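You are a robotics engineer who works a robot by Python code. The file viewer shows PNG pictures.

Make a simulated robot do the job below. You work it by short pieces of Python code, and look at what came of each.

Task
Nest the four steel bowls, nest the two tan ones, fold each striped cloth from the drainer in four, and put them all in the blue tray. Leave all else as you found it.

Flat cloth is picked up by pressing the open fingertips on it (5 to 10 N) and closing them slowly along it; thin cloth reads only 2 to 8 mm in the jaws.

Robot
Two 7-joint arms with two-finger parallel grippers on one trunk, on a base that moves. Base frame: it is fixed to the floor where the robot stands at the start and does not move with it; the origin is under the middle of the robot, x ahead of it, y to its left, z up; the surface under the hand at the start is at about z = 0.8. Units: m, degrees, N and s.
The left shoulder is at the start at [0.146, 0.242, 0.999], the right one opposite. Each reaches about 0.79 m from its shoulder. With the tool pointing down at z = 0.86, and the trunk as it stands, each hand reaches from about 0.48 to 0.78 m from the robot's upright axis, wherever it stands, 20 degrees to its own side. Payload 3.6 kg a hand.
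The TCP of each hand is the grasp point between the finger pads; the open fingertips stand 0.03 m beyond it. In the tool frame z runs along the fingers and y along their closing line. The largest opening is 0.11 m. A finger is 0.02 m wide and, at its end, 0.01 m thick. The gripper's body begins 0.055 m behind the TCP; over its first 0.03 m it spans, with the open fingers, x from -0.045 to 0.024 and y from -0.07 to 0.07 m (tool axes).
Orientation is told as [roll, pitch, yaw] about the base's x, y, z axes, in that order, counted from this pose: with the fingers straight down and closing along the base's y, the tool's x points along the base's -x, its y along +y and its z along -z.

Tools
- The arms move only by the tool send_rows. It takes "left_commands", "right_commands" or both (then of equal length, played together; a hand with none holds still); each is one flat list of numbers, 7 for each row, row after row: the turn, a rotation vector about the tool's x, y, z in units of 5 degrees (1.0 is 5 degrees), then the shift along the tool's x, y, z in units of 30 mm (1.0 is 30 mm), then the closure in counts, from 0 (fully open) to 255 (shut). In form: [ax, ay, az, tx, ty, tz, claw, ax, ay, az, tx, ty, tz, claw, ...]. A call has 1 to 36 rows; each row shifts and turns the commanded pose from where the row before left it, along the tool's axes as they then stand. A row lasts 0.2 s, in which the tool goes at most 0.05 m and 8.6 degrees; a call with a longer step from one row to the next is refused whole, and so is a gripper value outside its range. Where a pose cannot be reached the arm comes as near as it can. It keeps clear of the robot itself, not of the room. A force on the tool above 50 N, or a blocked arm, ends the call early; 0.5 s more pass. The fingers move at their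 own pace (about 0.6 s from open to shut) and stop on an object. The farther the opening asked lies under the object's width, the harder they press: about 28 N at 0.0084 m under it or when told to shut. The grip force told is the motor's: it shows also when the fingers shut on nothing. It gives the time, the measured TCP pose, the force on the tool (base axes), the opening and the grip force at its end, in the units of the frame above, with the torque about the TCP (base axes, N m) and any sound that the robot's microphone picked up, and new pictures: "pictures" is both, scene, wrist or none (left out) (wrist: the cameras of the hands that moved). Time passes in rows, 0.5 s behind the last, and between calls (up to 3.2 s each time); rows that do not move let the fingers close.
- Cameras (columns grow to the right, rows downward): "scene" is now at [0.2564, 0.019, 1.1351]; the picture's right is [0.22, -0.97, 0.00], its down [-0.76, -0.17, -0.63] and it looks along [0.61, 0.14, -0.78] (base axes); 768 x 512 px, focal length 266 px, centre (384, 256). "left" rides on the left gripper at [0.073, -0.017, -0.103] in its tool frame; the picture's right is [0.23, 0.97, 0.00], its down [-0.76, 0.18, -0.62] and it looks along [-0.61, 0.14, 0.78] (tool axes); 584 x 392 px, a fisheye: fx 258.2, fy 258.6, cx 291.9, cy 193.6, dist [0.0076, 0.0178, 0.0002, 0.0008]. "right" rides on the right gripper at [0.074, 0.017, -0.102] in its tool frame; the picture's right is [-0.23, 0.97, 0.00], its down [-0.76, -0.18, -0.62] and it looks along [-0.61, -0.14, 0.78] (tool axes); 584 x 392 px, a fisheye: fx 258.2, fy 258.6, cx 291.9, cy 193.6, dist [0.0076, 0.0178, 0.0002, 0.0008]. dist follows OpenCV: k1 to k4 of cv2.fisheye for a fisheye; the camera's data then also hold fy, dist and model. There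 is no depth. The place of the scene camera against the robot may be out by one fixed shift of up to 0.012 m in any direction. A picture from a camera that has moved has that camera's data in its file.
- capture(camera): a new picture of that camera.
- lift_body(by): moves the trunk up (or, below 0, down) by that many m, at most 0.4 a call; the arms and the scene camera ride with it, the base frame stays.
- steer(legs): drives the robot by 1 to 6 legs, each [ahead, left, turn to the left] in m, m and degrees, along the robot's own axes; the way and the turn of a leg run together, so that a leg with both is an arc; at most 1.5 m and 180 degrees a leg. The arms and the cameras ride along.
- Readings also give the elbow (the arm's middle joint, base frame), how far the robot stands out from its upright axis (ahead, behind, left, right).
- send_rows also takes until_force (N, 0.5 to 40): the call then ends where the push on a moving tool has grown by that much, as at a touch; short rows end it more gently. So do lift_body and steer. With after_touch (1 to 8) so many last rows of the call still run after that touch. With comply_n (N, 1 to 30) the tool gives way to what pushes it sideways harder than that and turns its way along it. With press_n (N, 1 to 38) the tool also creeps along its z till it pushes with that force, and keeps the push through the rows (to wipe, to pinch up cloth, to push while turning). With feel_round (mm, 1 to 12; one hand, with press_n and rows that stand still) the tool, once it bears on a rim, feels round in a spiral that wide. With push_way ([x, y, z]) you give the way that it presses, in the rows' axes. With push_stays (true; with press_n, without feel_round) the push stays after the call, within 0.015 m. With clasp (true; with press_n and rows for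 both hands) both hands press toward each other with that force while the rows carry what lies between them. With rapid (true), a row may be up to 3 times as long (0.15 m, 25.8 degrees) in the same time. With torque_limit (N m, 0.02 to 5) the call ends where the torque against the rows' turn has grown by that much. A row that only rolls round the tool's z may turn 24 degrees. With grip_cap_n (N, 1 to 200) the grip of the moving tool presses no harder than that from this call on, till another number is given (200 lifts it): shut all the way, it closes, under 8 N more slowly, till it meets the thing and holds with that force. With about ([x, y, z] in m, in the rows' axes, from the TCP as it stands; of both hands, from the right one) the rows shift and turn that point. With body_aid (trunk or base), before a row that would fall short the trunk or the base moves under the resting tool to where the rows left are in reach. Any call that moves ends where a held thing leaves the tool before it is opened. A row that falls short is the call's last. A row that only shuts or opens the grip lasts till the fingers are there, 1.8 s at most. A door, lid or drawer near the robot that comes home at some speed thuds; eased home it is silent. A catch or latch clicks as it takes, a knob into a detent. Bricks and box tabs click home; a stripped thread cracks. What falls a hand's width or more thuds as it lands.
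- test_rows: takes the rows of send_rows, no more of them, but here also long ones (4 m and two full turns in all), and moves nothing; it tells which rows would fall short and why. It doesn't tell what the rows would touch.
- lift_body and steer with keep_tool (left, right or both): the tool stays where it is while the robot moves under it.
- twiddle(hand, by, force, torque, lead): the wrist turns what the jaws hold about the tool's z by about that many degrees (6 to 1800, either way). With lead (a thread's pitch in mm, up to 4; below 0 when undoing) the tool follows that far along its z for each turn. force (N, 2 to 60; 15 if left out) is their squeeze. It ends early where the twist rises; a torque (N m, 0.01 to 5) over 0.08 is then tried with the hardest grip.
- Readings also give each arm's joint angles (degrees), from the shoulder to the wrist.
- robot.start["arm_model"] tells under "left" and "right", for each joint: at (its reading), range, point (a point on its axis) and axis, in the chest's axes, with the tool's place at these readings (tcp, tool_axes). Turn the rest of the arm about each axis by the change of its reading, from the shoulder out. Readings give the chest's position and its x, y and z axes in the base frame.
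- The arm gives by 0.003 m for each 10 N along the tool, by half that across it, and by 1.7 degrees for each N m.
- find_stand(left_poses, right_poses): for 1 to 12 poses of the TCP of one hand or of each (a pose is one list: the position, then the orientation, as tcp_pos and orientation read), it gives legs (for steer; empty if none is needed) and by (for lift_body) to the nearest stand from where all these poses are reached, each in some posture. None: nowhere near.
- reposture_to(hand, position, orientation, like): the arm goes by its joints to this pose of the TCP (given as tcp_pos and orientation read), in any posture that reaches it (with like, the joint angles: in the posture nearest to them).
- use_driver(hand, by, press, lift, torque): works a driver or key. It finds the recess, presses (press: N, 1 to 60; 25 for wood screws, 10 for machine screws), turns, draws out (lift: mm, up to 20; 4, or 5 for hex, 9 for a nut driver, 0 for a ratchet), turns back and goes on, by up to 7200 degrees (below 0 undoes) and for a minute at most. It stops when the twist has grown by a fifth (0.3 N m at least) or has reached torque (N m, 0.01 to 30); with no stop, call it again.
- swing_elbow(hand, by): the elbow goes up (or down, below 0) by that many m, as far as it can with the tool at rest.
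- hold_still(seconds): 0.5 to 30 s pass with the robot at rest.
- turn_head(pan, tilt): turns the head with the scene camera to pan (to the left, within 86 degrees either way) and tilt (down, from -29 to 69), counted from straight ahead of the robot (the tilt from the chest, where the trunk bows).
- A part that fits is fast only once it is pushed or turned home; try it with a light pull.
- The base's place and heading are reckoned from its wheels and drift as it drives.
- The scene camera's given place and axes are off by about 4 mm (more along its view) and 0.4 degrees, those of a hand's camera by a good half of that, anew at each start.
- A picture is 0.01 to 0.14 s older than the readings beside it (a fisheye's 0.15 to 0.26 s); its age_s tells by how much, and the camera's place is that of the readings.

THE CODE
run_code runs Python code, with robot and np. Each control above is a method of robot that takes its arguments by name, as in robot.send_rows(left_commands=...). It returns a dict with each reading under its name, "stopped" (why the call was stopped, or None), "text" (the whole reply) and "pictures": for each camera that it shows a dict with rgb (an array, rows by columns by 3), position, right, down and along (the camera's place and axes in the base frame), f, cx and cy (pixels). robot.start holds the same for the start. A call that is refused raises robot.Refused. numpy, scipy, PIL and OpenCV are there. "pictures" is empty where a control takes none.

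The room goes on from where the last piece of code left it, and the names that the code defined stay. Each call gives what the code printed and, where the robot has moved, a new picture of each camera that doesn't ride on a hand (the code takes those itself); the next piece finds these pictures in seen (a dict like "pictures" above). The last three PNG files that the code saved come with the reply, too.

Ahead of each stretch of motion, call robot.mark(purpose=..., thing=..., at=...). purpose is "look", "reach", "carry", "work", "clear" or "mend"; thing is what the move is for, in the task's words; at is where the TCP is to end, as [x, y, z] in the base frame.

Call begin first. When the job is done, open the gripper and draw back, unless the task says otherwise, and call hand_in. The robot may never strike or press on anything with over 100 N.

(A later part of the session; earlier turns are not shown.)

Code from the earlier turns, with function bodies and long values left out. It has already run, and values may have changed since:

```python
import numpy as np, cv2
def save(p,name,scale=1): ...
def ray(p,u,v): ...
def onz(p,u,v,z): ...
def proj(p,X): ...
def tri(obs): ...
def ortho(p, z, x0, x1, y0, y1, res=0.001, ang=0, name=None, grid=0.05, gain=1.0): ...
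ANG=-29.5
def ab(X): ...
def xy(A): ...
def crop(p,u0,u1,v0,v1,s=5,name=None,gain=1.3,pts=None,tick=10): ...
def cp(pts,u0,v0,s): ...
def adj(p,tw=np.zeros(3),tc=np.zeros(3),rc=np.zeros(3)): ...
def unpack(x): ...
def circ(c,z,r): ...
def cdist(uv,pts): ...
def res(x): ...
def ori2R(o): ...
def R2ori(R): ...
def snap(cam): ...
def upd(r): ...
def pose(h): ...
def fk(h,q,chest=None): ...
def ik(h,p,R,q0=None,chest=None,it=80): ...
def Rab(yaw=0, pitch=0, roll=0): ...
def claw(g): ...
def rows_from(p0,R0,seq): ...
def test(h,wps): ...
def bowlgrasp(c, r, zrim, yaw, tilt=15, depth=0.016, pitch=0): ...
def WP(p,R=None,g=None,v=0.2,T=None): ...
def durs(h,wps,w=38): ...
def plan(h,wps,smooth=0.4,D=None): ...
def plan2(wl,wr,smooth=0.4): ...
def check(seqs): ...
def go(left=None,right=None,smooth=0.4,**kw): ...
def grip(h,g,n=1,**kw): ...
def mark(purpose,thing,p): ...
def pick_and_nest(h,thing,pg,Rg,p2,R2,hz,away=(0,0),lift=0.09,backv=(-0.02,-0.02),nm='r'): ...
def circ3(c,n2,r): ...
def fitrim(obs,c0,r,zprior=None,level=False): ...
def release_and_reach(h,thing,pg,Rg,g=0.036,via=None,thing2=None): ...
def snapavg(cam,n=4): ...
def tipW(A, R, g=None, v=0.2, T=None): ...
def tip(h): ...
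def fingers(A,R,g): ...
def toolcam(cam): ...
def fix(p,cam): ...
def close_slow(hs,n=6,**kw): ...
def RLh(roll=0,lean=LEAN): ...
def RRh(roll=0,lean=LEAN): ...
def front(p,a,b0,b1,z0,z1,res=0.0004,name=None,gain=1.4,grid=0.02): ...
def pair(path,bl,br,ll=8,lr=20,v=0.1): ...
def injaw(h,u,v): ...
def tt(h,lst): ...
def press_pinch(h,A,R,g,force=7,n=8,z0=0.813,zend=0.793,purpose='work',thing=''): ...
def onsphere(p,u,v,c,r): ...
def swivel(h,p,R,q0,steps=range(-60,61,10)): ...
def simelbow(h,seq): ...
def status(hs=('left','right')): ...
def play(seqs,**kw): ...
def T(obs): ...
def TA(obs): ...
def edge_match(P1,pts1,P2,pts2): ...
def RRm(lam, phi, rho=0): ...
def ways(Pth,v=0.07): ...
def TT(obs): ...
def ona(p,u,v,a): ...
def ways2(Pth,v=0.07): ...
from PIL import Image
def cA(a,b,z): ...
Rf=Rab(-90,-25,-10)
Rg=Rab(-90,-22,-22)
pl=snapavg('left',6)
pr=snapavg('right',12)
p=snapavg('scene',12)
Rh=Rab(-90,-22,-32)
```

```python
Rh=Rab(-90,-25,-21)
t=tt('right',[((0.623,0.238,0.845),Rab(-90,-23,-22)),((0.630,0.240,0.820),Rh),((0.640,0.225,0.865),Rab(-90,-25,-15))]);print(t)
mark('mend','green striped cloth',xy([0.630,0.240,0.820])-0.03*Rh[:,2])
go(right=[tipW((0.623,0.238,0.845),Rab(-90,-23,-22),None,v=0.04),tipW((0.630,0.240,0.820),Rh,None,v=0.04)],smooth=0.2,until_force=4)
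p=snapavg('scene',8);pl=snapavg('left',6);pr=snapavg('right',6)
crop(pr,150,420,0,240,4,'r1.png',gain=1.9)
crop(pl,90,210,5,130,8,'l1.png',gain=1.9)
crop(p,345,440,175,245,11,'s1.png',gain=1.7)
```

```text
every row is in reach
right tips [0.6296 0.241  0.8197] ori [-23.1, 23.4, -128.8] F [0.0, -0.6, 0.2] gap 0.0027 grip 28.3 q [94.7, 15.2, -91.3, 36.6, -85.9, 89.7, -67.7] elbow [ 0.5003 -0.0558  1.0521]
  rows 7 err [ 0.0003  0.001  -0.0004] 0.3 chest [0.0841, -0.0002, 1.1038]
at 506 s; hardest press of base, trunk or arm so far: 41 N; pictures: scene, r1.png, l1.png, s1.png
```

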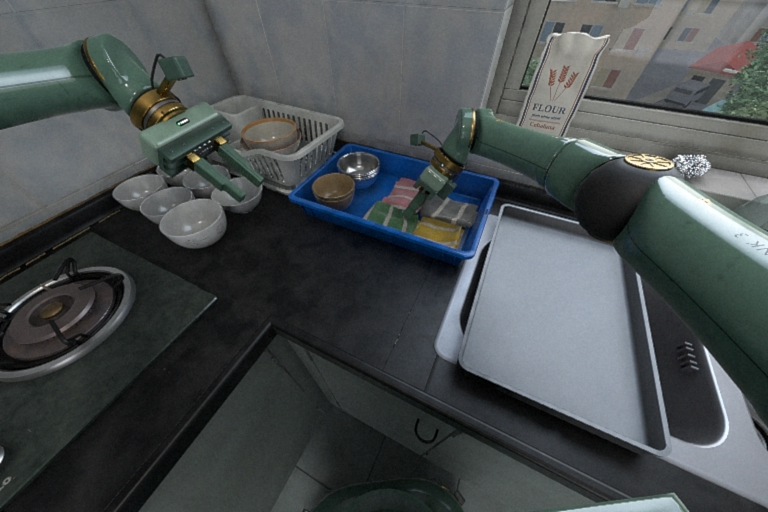

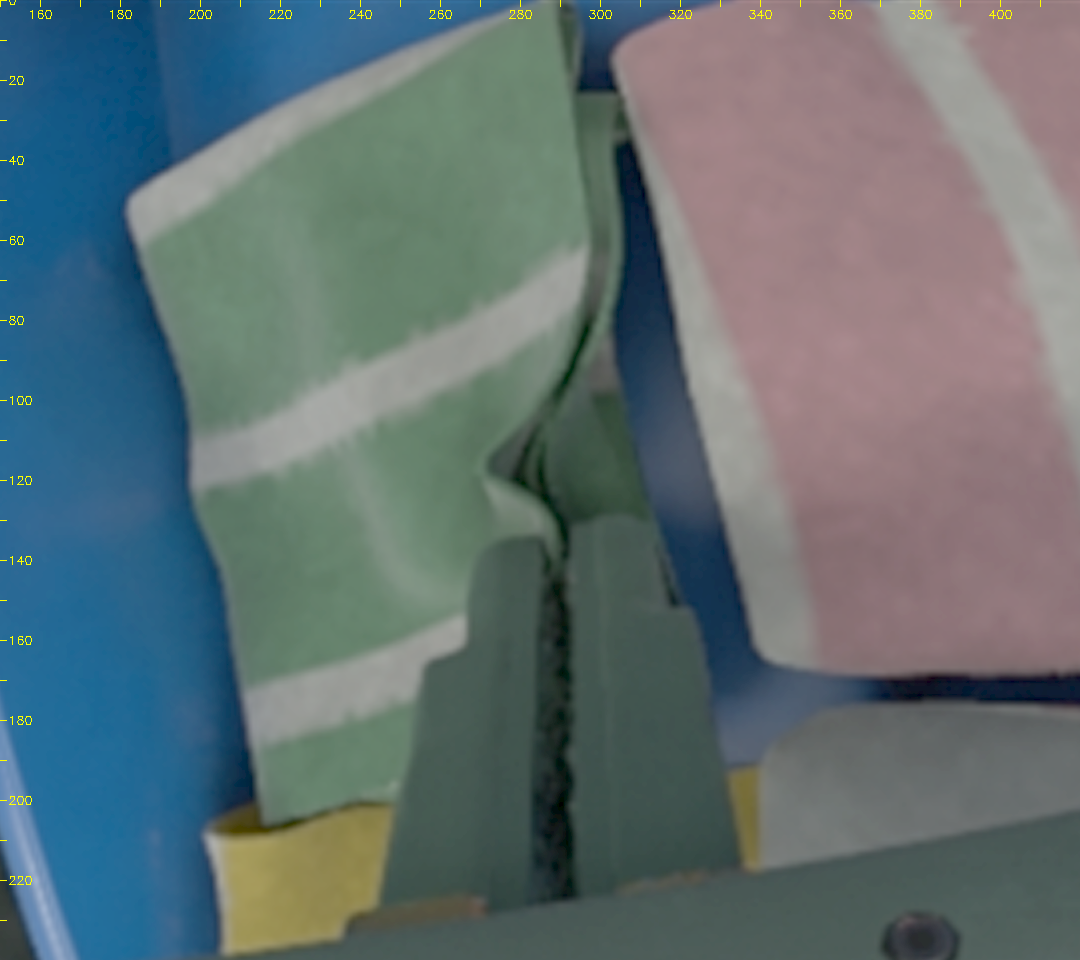

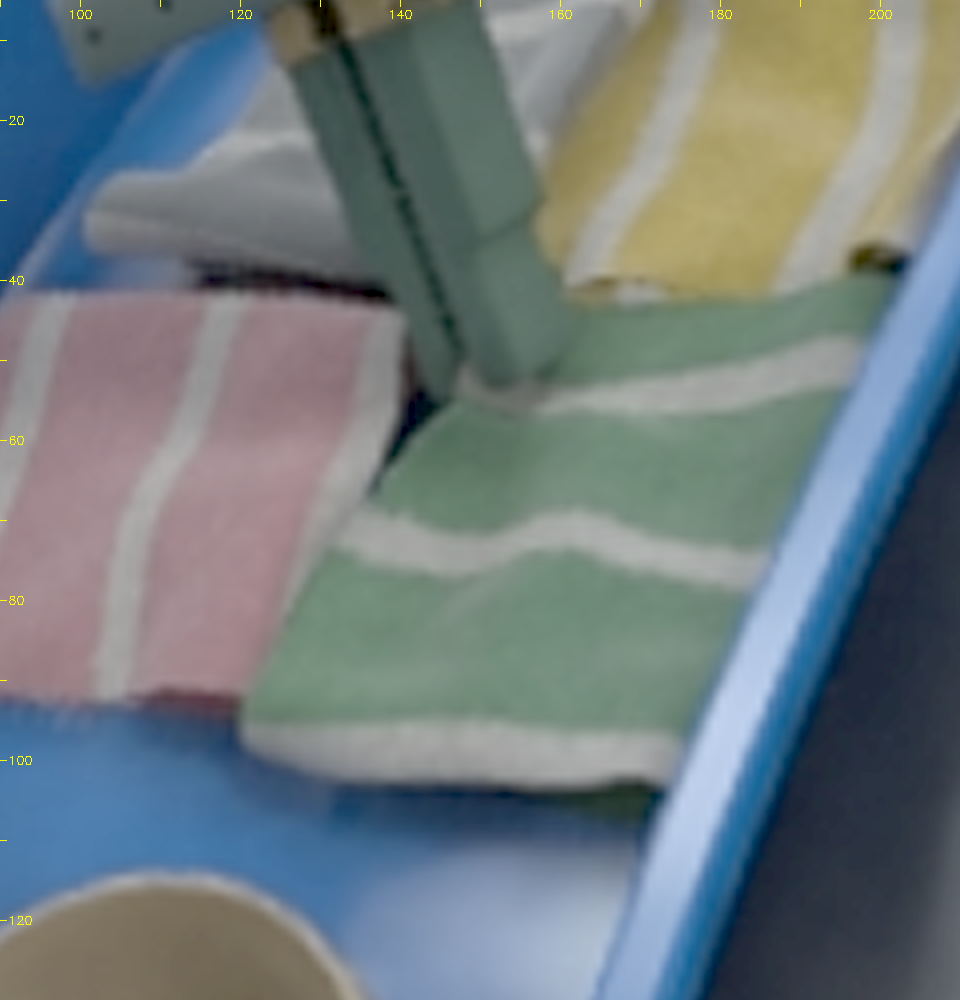

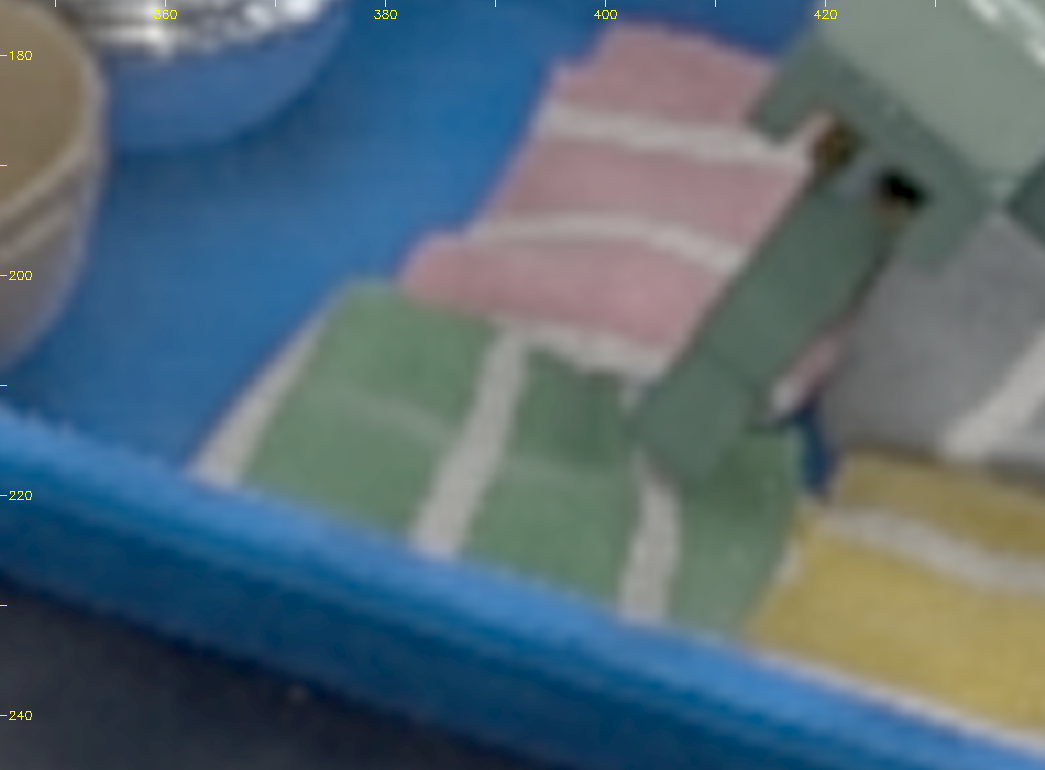

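```python
mark('clear','green striped cloth',xy([0.60,0.27,0.95]))
W=[((0.634,0.240,0.822),Rh),((0.642,0.228,0.856),Rab(-90,-25,-15)),((0.615,0.235,0.905),Rab(-90,-18,-5))]
print(tt('right',W))
go(right=[tipW(*W[0],0.016,T=0.6),tipW(*W[0],0.016,T=0.2),tipW(*W[1],0.016,v=0.05),tipW(*W[2],0.10,v=0.1)],smooth=0.0)
p=snapavg('scene',8);pl=snapavg('left',6);pr=snapavg('right',6)
Image.fromarray(np.clip(pr['rgb']*1.5,0,255).astype(np.uint8)).resize((1168,784),Image.BICUBIC).save('r1.png')
crop(pl,70,240,0,140,6,'l1.png',gain=1.7)
crop(p,345,480,170,255,8,'s1.png',gain=1.5)
```

```text
every row is in reach
right tips [0.6152 0.2347 0.905 ] ori [-5.1, 17.7, -121.3] F [-0.5, 0.5, -0.3] gap 0.1 grip 0.1 q [108.6, 23.3, -96.8, 66.2, -98.4, 85.8, -43.8] elbow [ 0.5151 -0.0982  1.1229]
  rows 11 err [ 0.     -0.0002  0.0001] 0.4 chest [0.0845, -0.0004, 1.1037]
at 508 s; hardest press of base, trunk or arm so far: 41 N; pictures: scene, r1.png, l1.png, s1.png
```

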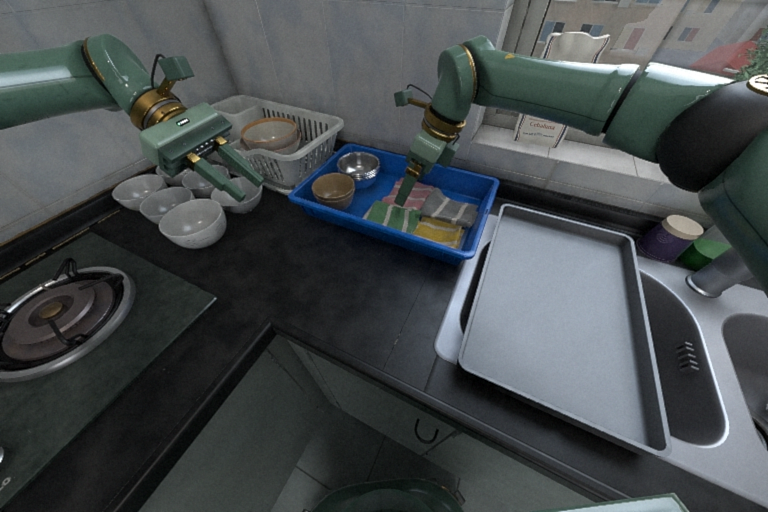

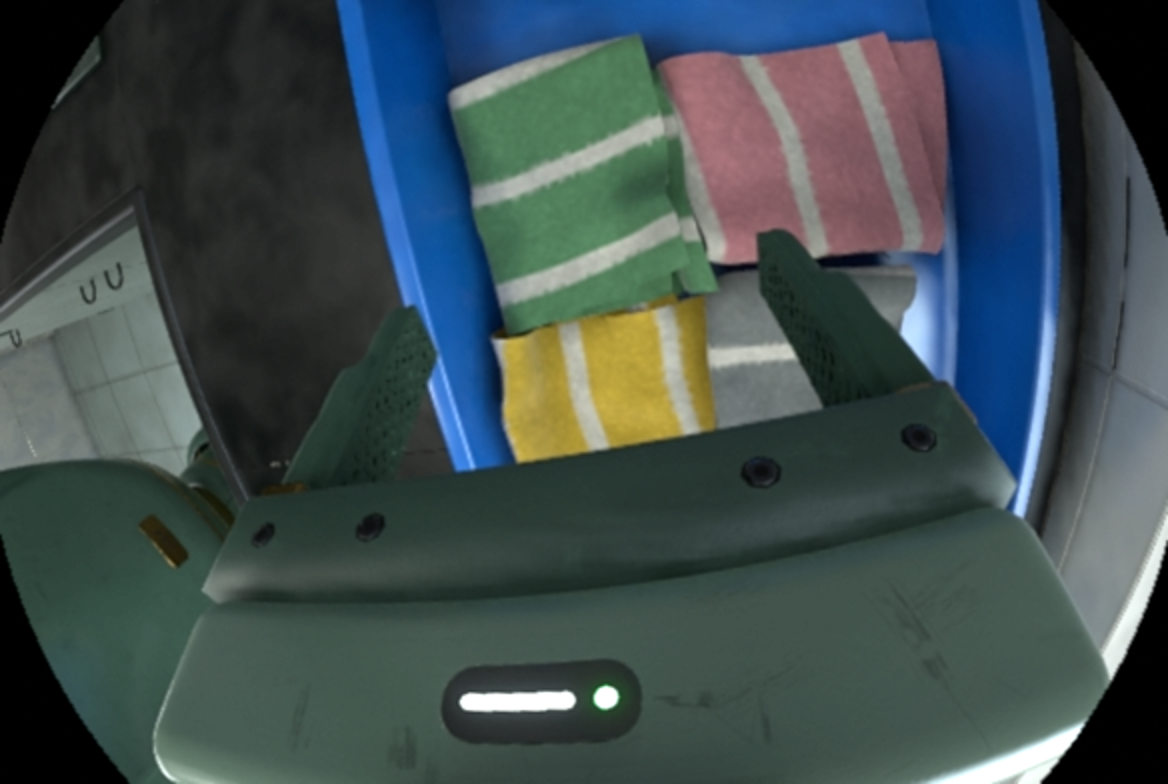

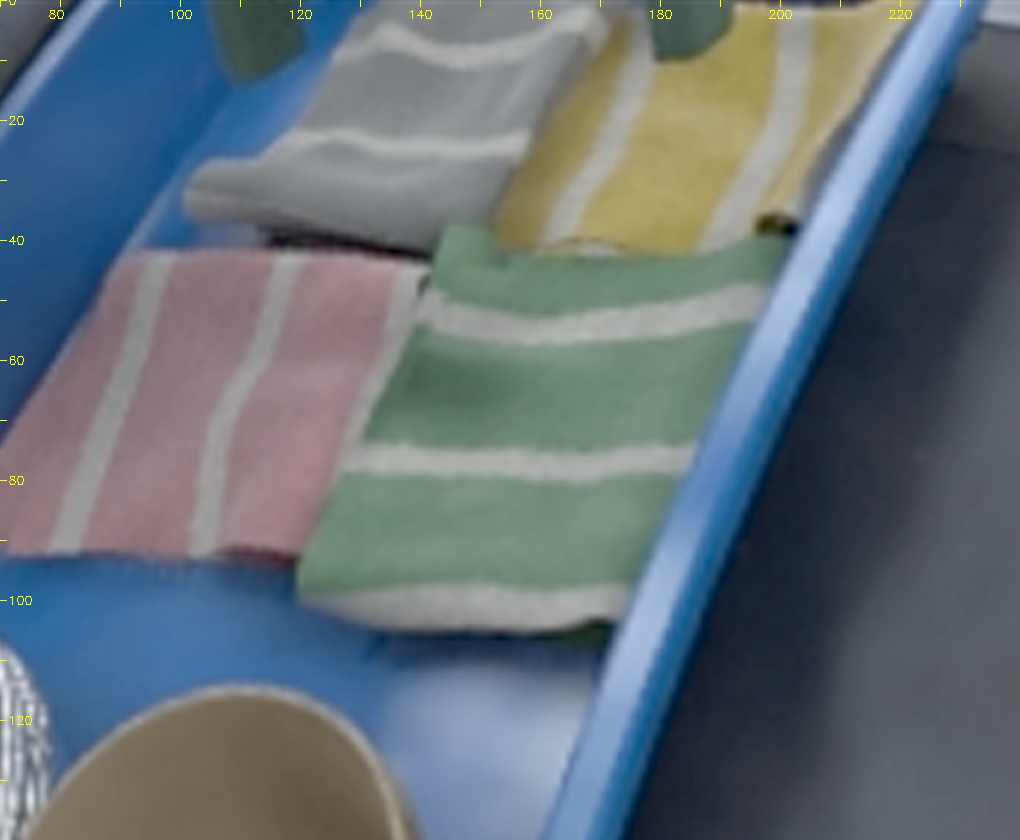

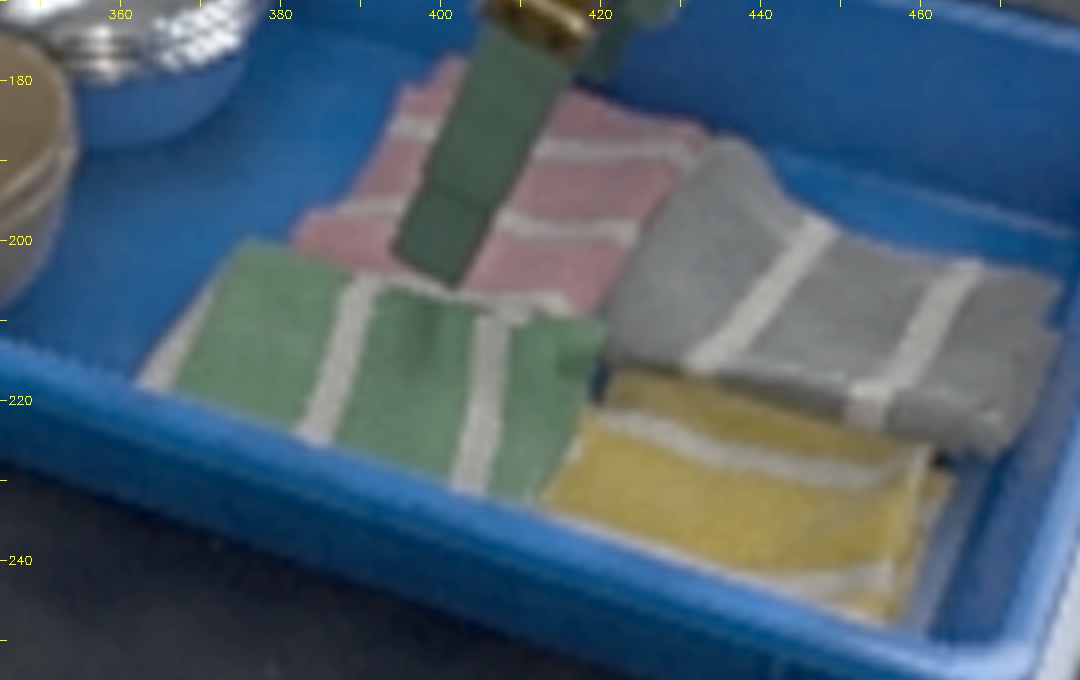

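```python
TA([(pr,358.5,145),(p,421,210)])
mark('clear','green striped cloth',xy([0.42,0.06,1.02]))
Al=tip('left')
W=[((0.56,0.19,0.955),Rab(-80,-10,0)),((0.42,0.06,0.99),Rab(-55,0,0))]
print(tt('right',W))
go(right=[tipW(A,R,0.11,v=0.2) for A,R in W],left=[tipW((0.41,0.42,0.974),Rab(90,-50),0.11,T=0.8)],smooth=0.4)
p=snapavg('scene',8)
Image.fromarray(np.clip(p['rgb'],0,255).astype(np.uint8)).resize((1536,1024),Image.BICUBIC).save('s0.png')
s0=robot.start['pictures']['scene']
Image.fromarray(np.clip(s0['rgb'],0,255).astype(np.uint8)).resize((1536,1024),Image.BICUBIC).save('start.png')
crop(p,280,510,135,275,5,'s1.png',gain=1.3)
```

```text
[0.6578 0.2121 0.8224] [[-0.1, -0.2], [0.1, -0.0]]
every row is in reach
left tips [0.4103 0.42   0.974 ] ori [0.0, 50.1, 60.8] F [0.0, -0.1, 0.2] gap 0.1098 grip 0.1 q [116.4, 34.5, -113.4, 60.8, -57.9, 108.6, -135.3] elbow [0.128  0.5273 1.149 ]
right tips [0.4208 0.0583 0.9893] ori [0.2, 0.3, -84.3] F [-0.7, 0.4, -0.4] gap 0.1092 grip 0.0 q [132.0, 43.9, -98.8, 126.6, -100.1, 105.0, -48.2] elbow [ 0.4937 -0.2227  1.213 ]
  rows 9 err [ 0.0002 -0.0001 -0.0001] 0.3 chest [0.0841, -0.0002, 1.1038]
  rows 9 err [-0.0002 -0.002  -0.0007] 0.4 chest [0.0841, -0.0002, 1.1038]
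at 511 s; hardest press of base, trunk or arm so far: 41 N; pictures: scene, s0.png, start.png, s1.png
```

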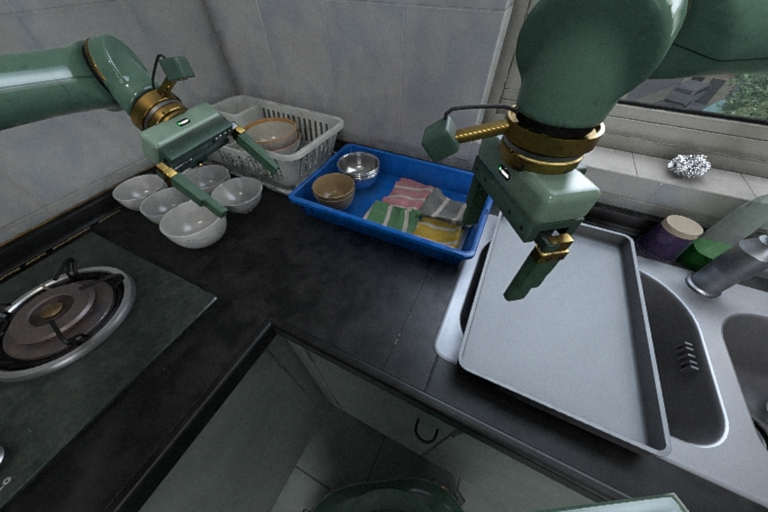

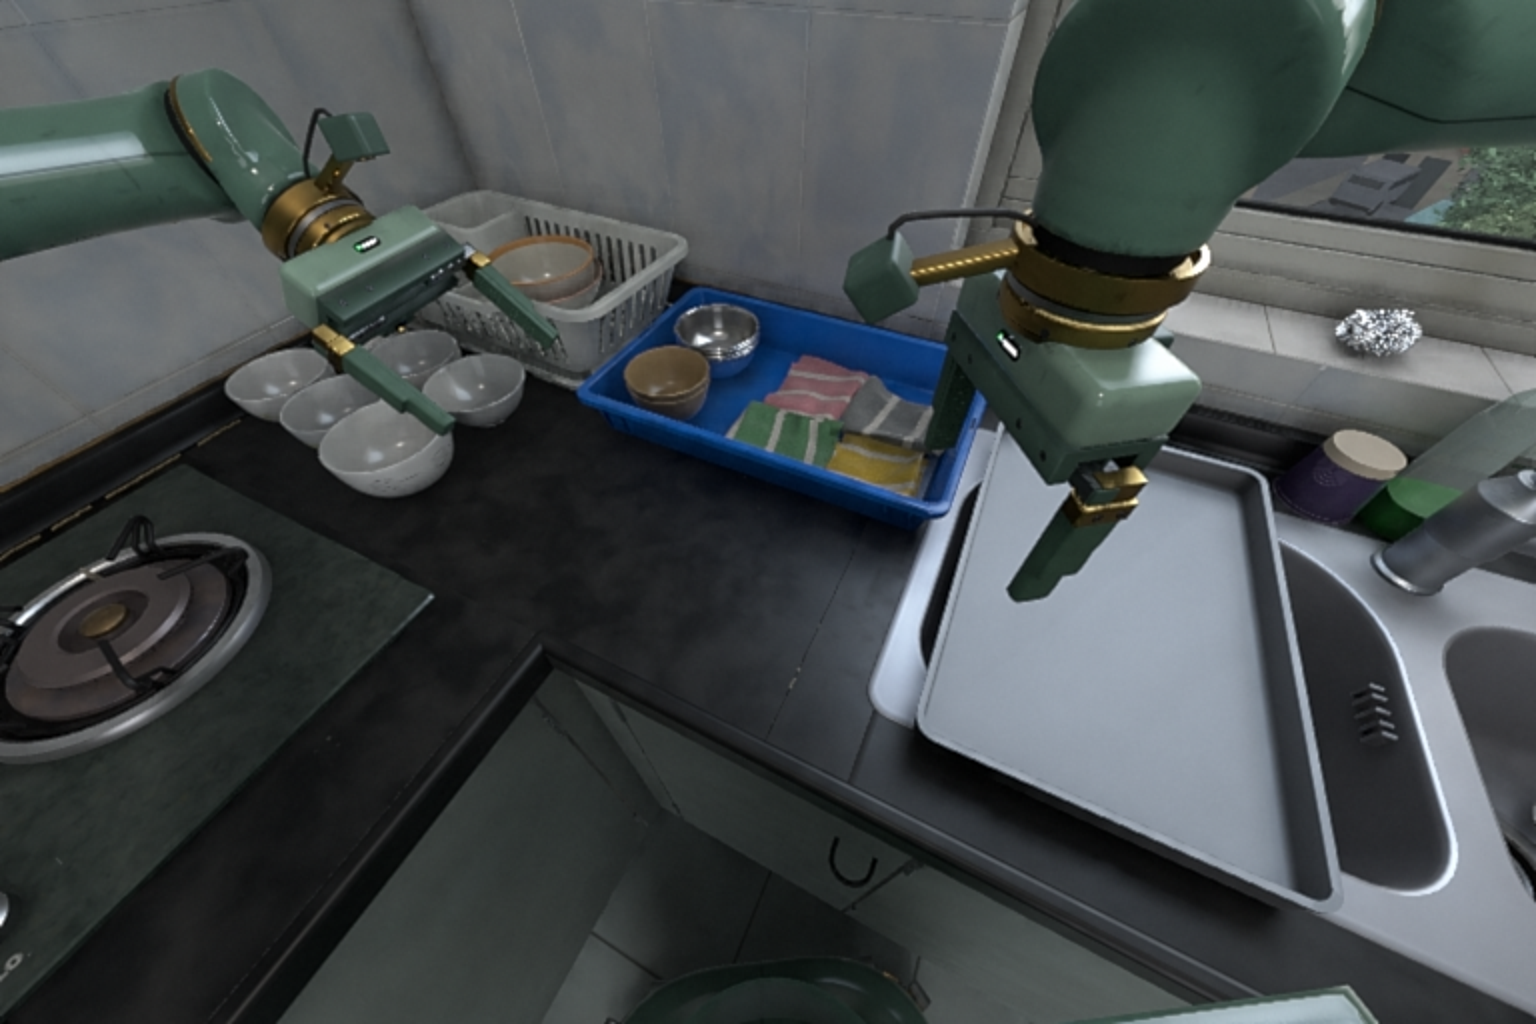

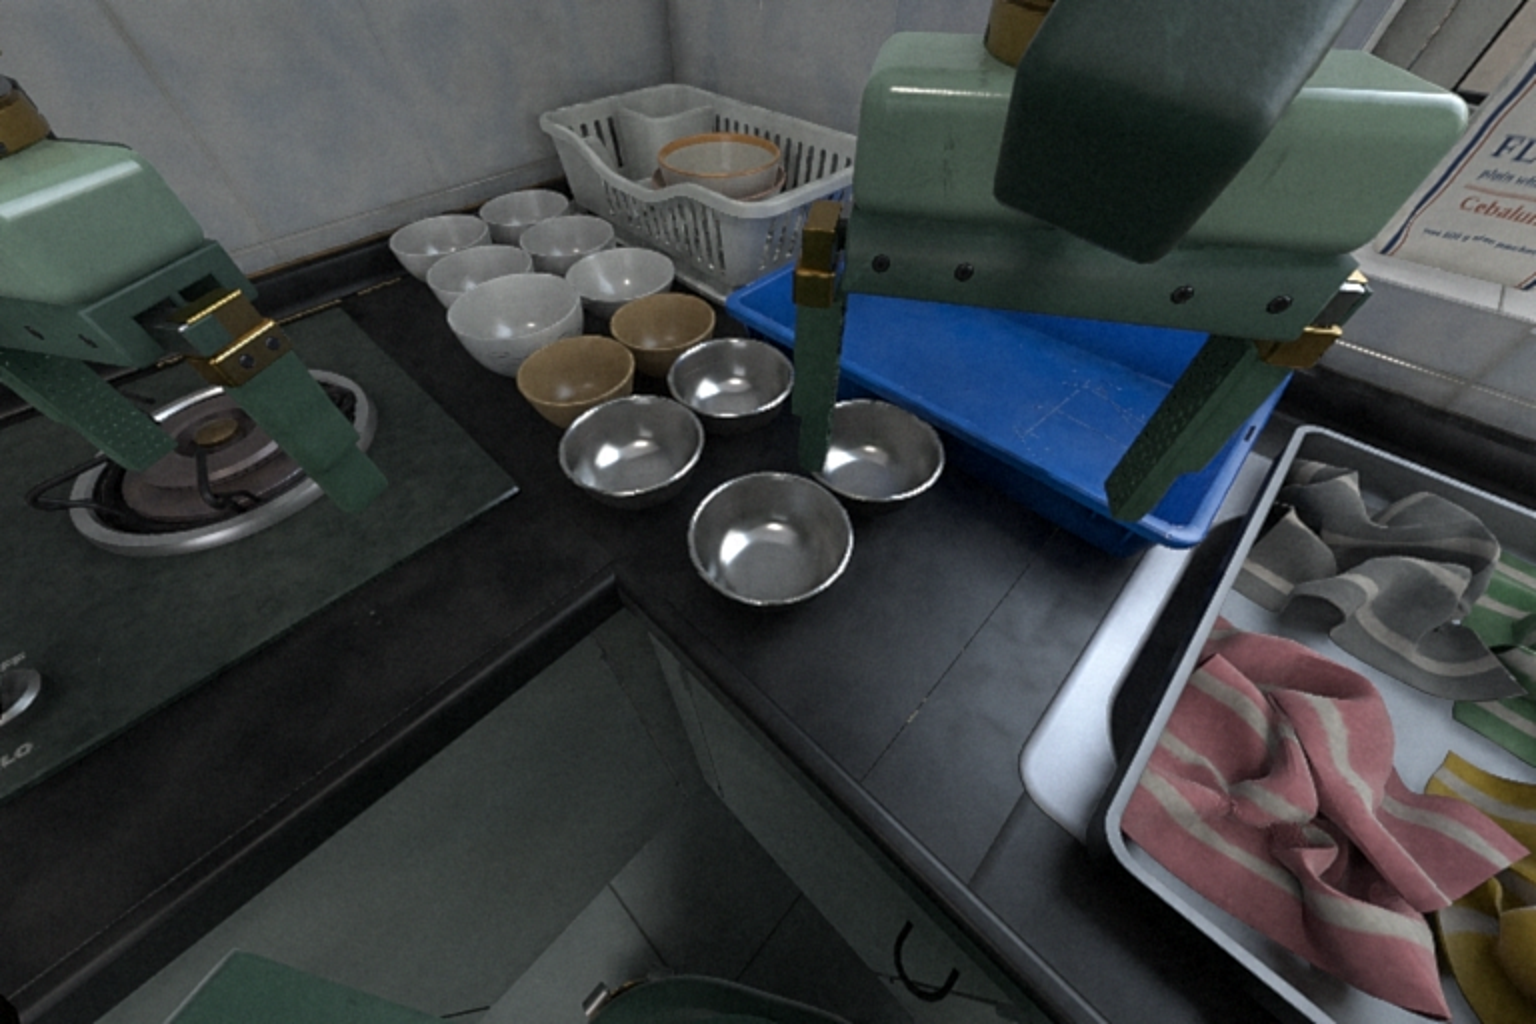

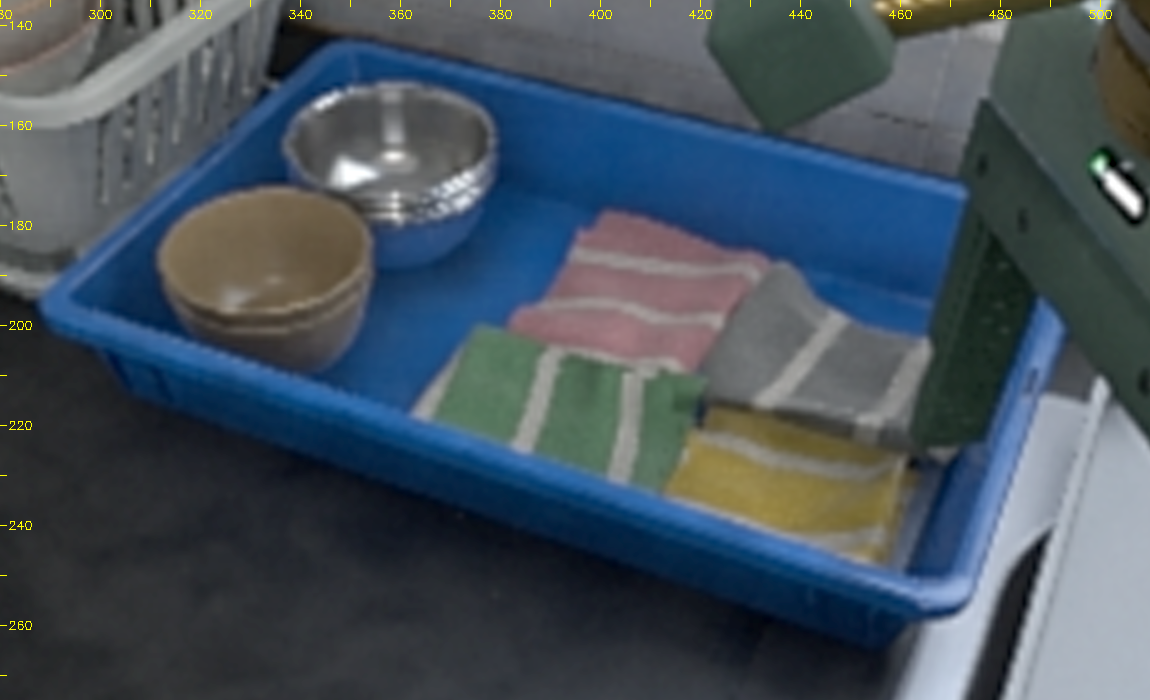

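```python
for nm,z,a,b in [('tray corner FR',0.857,(1192,543),(938,514)),('tray corner FL',0.857,(729,303),(580,396)),('drainer FL',0.835,(1108,838),(920,728)),('big white bowl',0.865,(515,308),(387,438)),('white right',0.855,(620,270),(474,378)),('white left',0.855,(439,236),(277,374)),('basket bowl',0.90,(720,155),(538,260))]:
    A=ab(onz(s0,a[0]/2,a[1]/2,z));B=ab(onz(p,b[0]/2,b[1]/2,z));print(nm,A,B,round(float(np.linalg.norm(A-B)),3))
```

```text
tray corner FR [0.5432 0.076  0.857 ] [0.5259 0.0755 0.857 ] 0.017
tray corner FL [0.5471 0.499  0.857 ] [0.5353 0.4919 0.857 ] 0.014
drainer FL [0.3534 0.0471 0.835 ] [0.337  0.0404 0.835 ] 0.018
big white bowl [0.3955 0.6312 0.865 ] [0.3874 0.6252 0.865 ] 0.01
white right [0.5179 0.6338 0.855 ] [0.5139 0.6338 0.855 ] 0.004
white left [0.426  0.8525 0.855 ] [0.422  0.8629 0.855 ] 0.011
basket bowl [0.7296 0.6938 0.9   ] [0.7211 0.692  0.9   ] 0.009
at 511 s; hardest press of base, trunk or arm so far: 41 N; pictures: none, as the robot has not moved
```

Request:
hand_in()

```text
Handed in.
```

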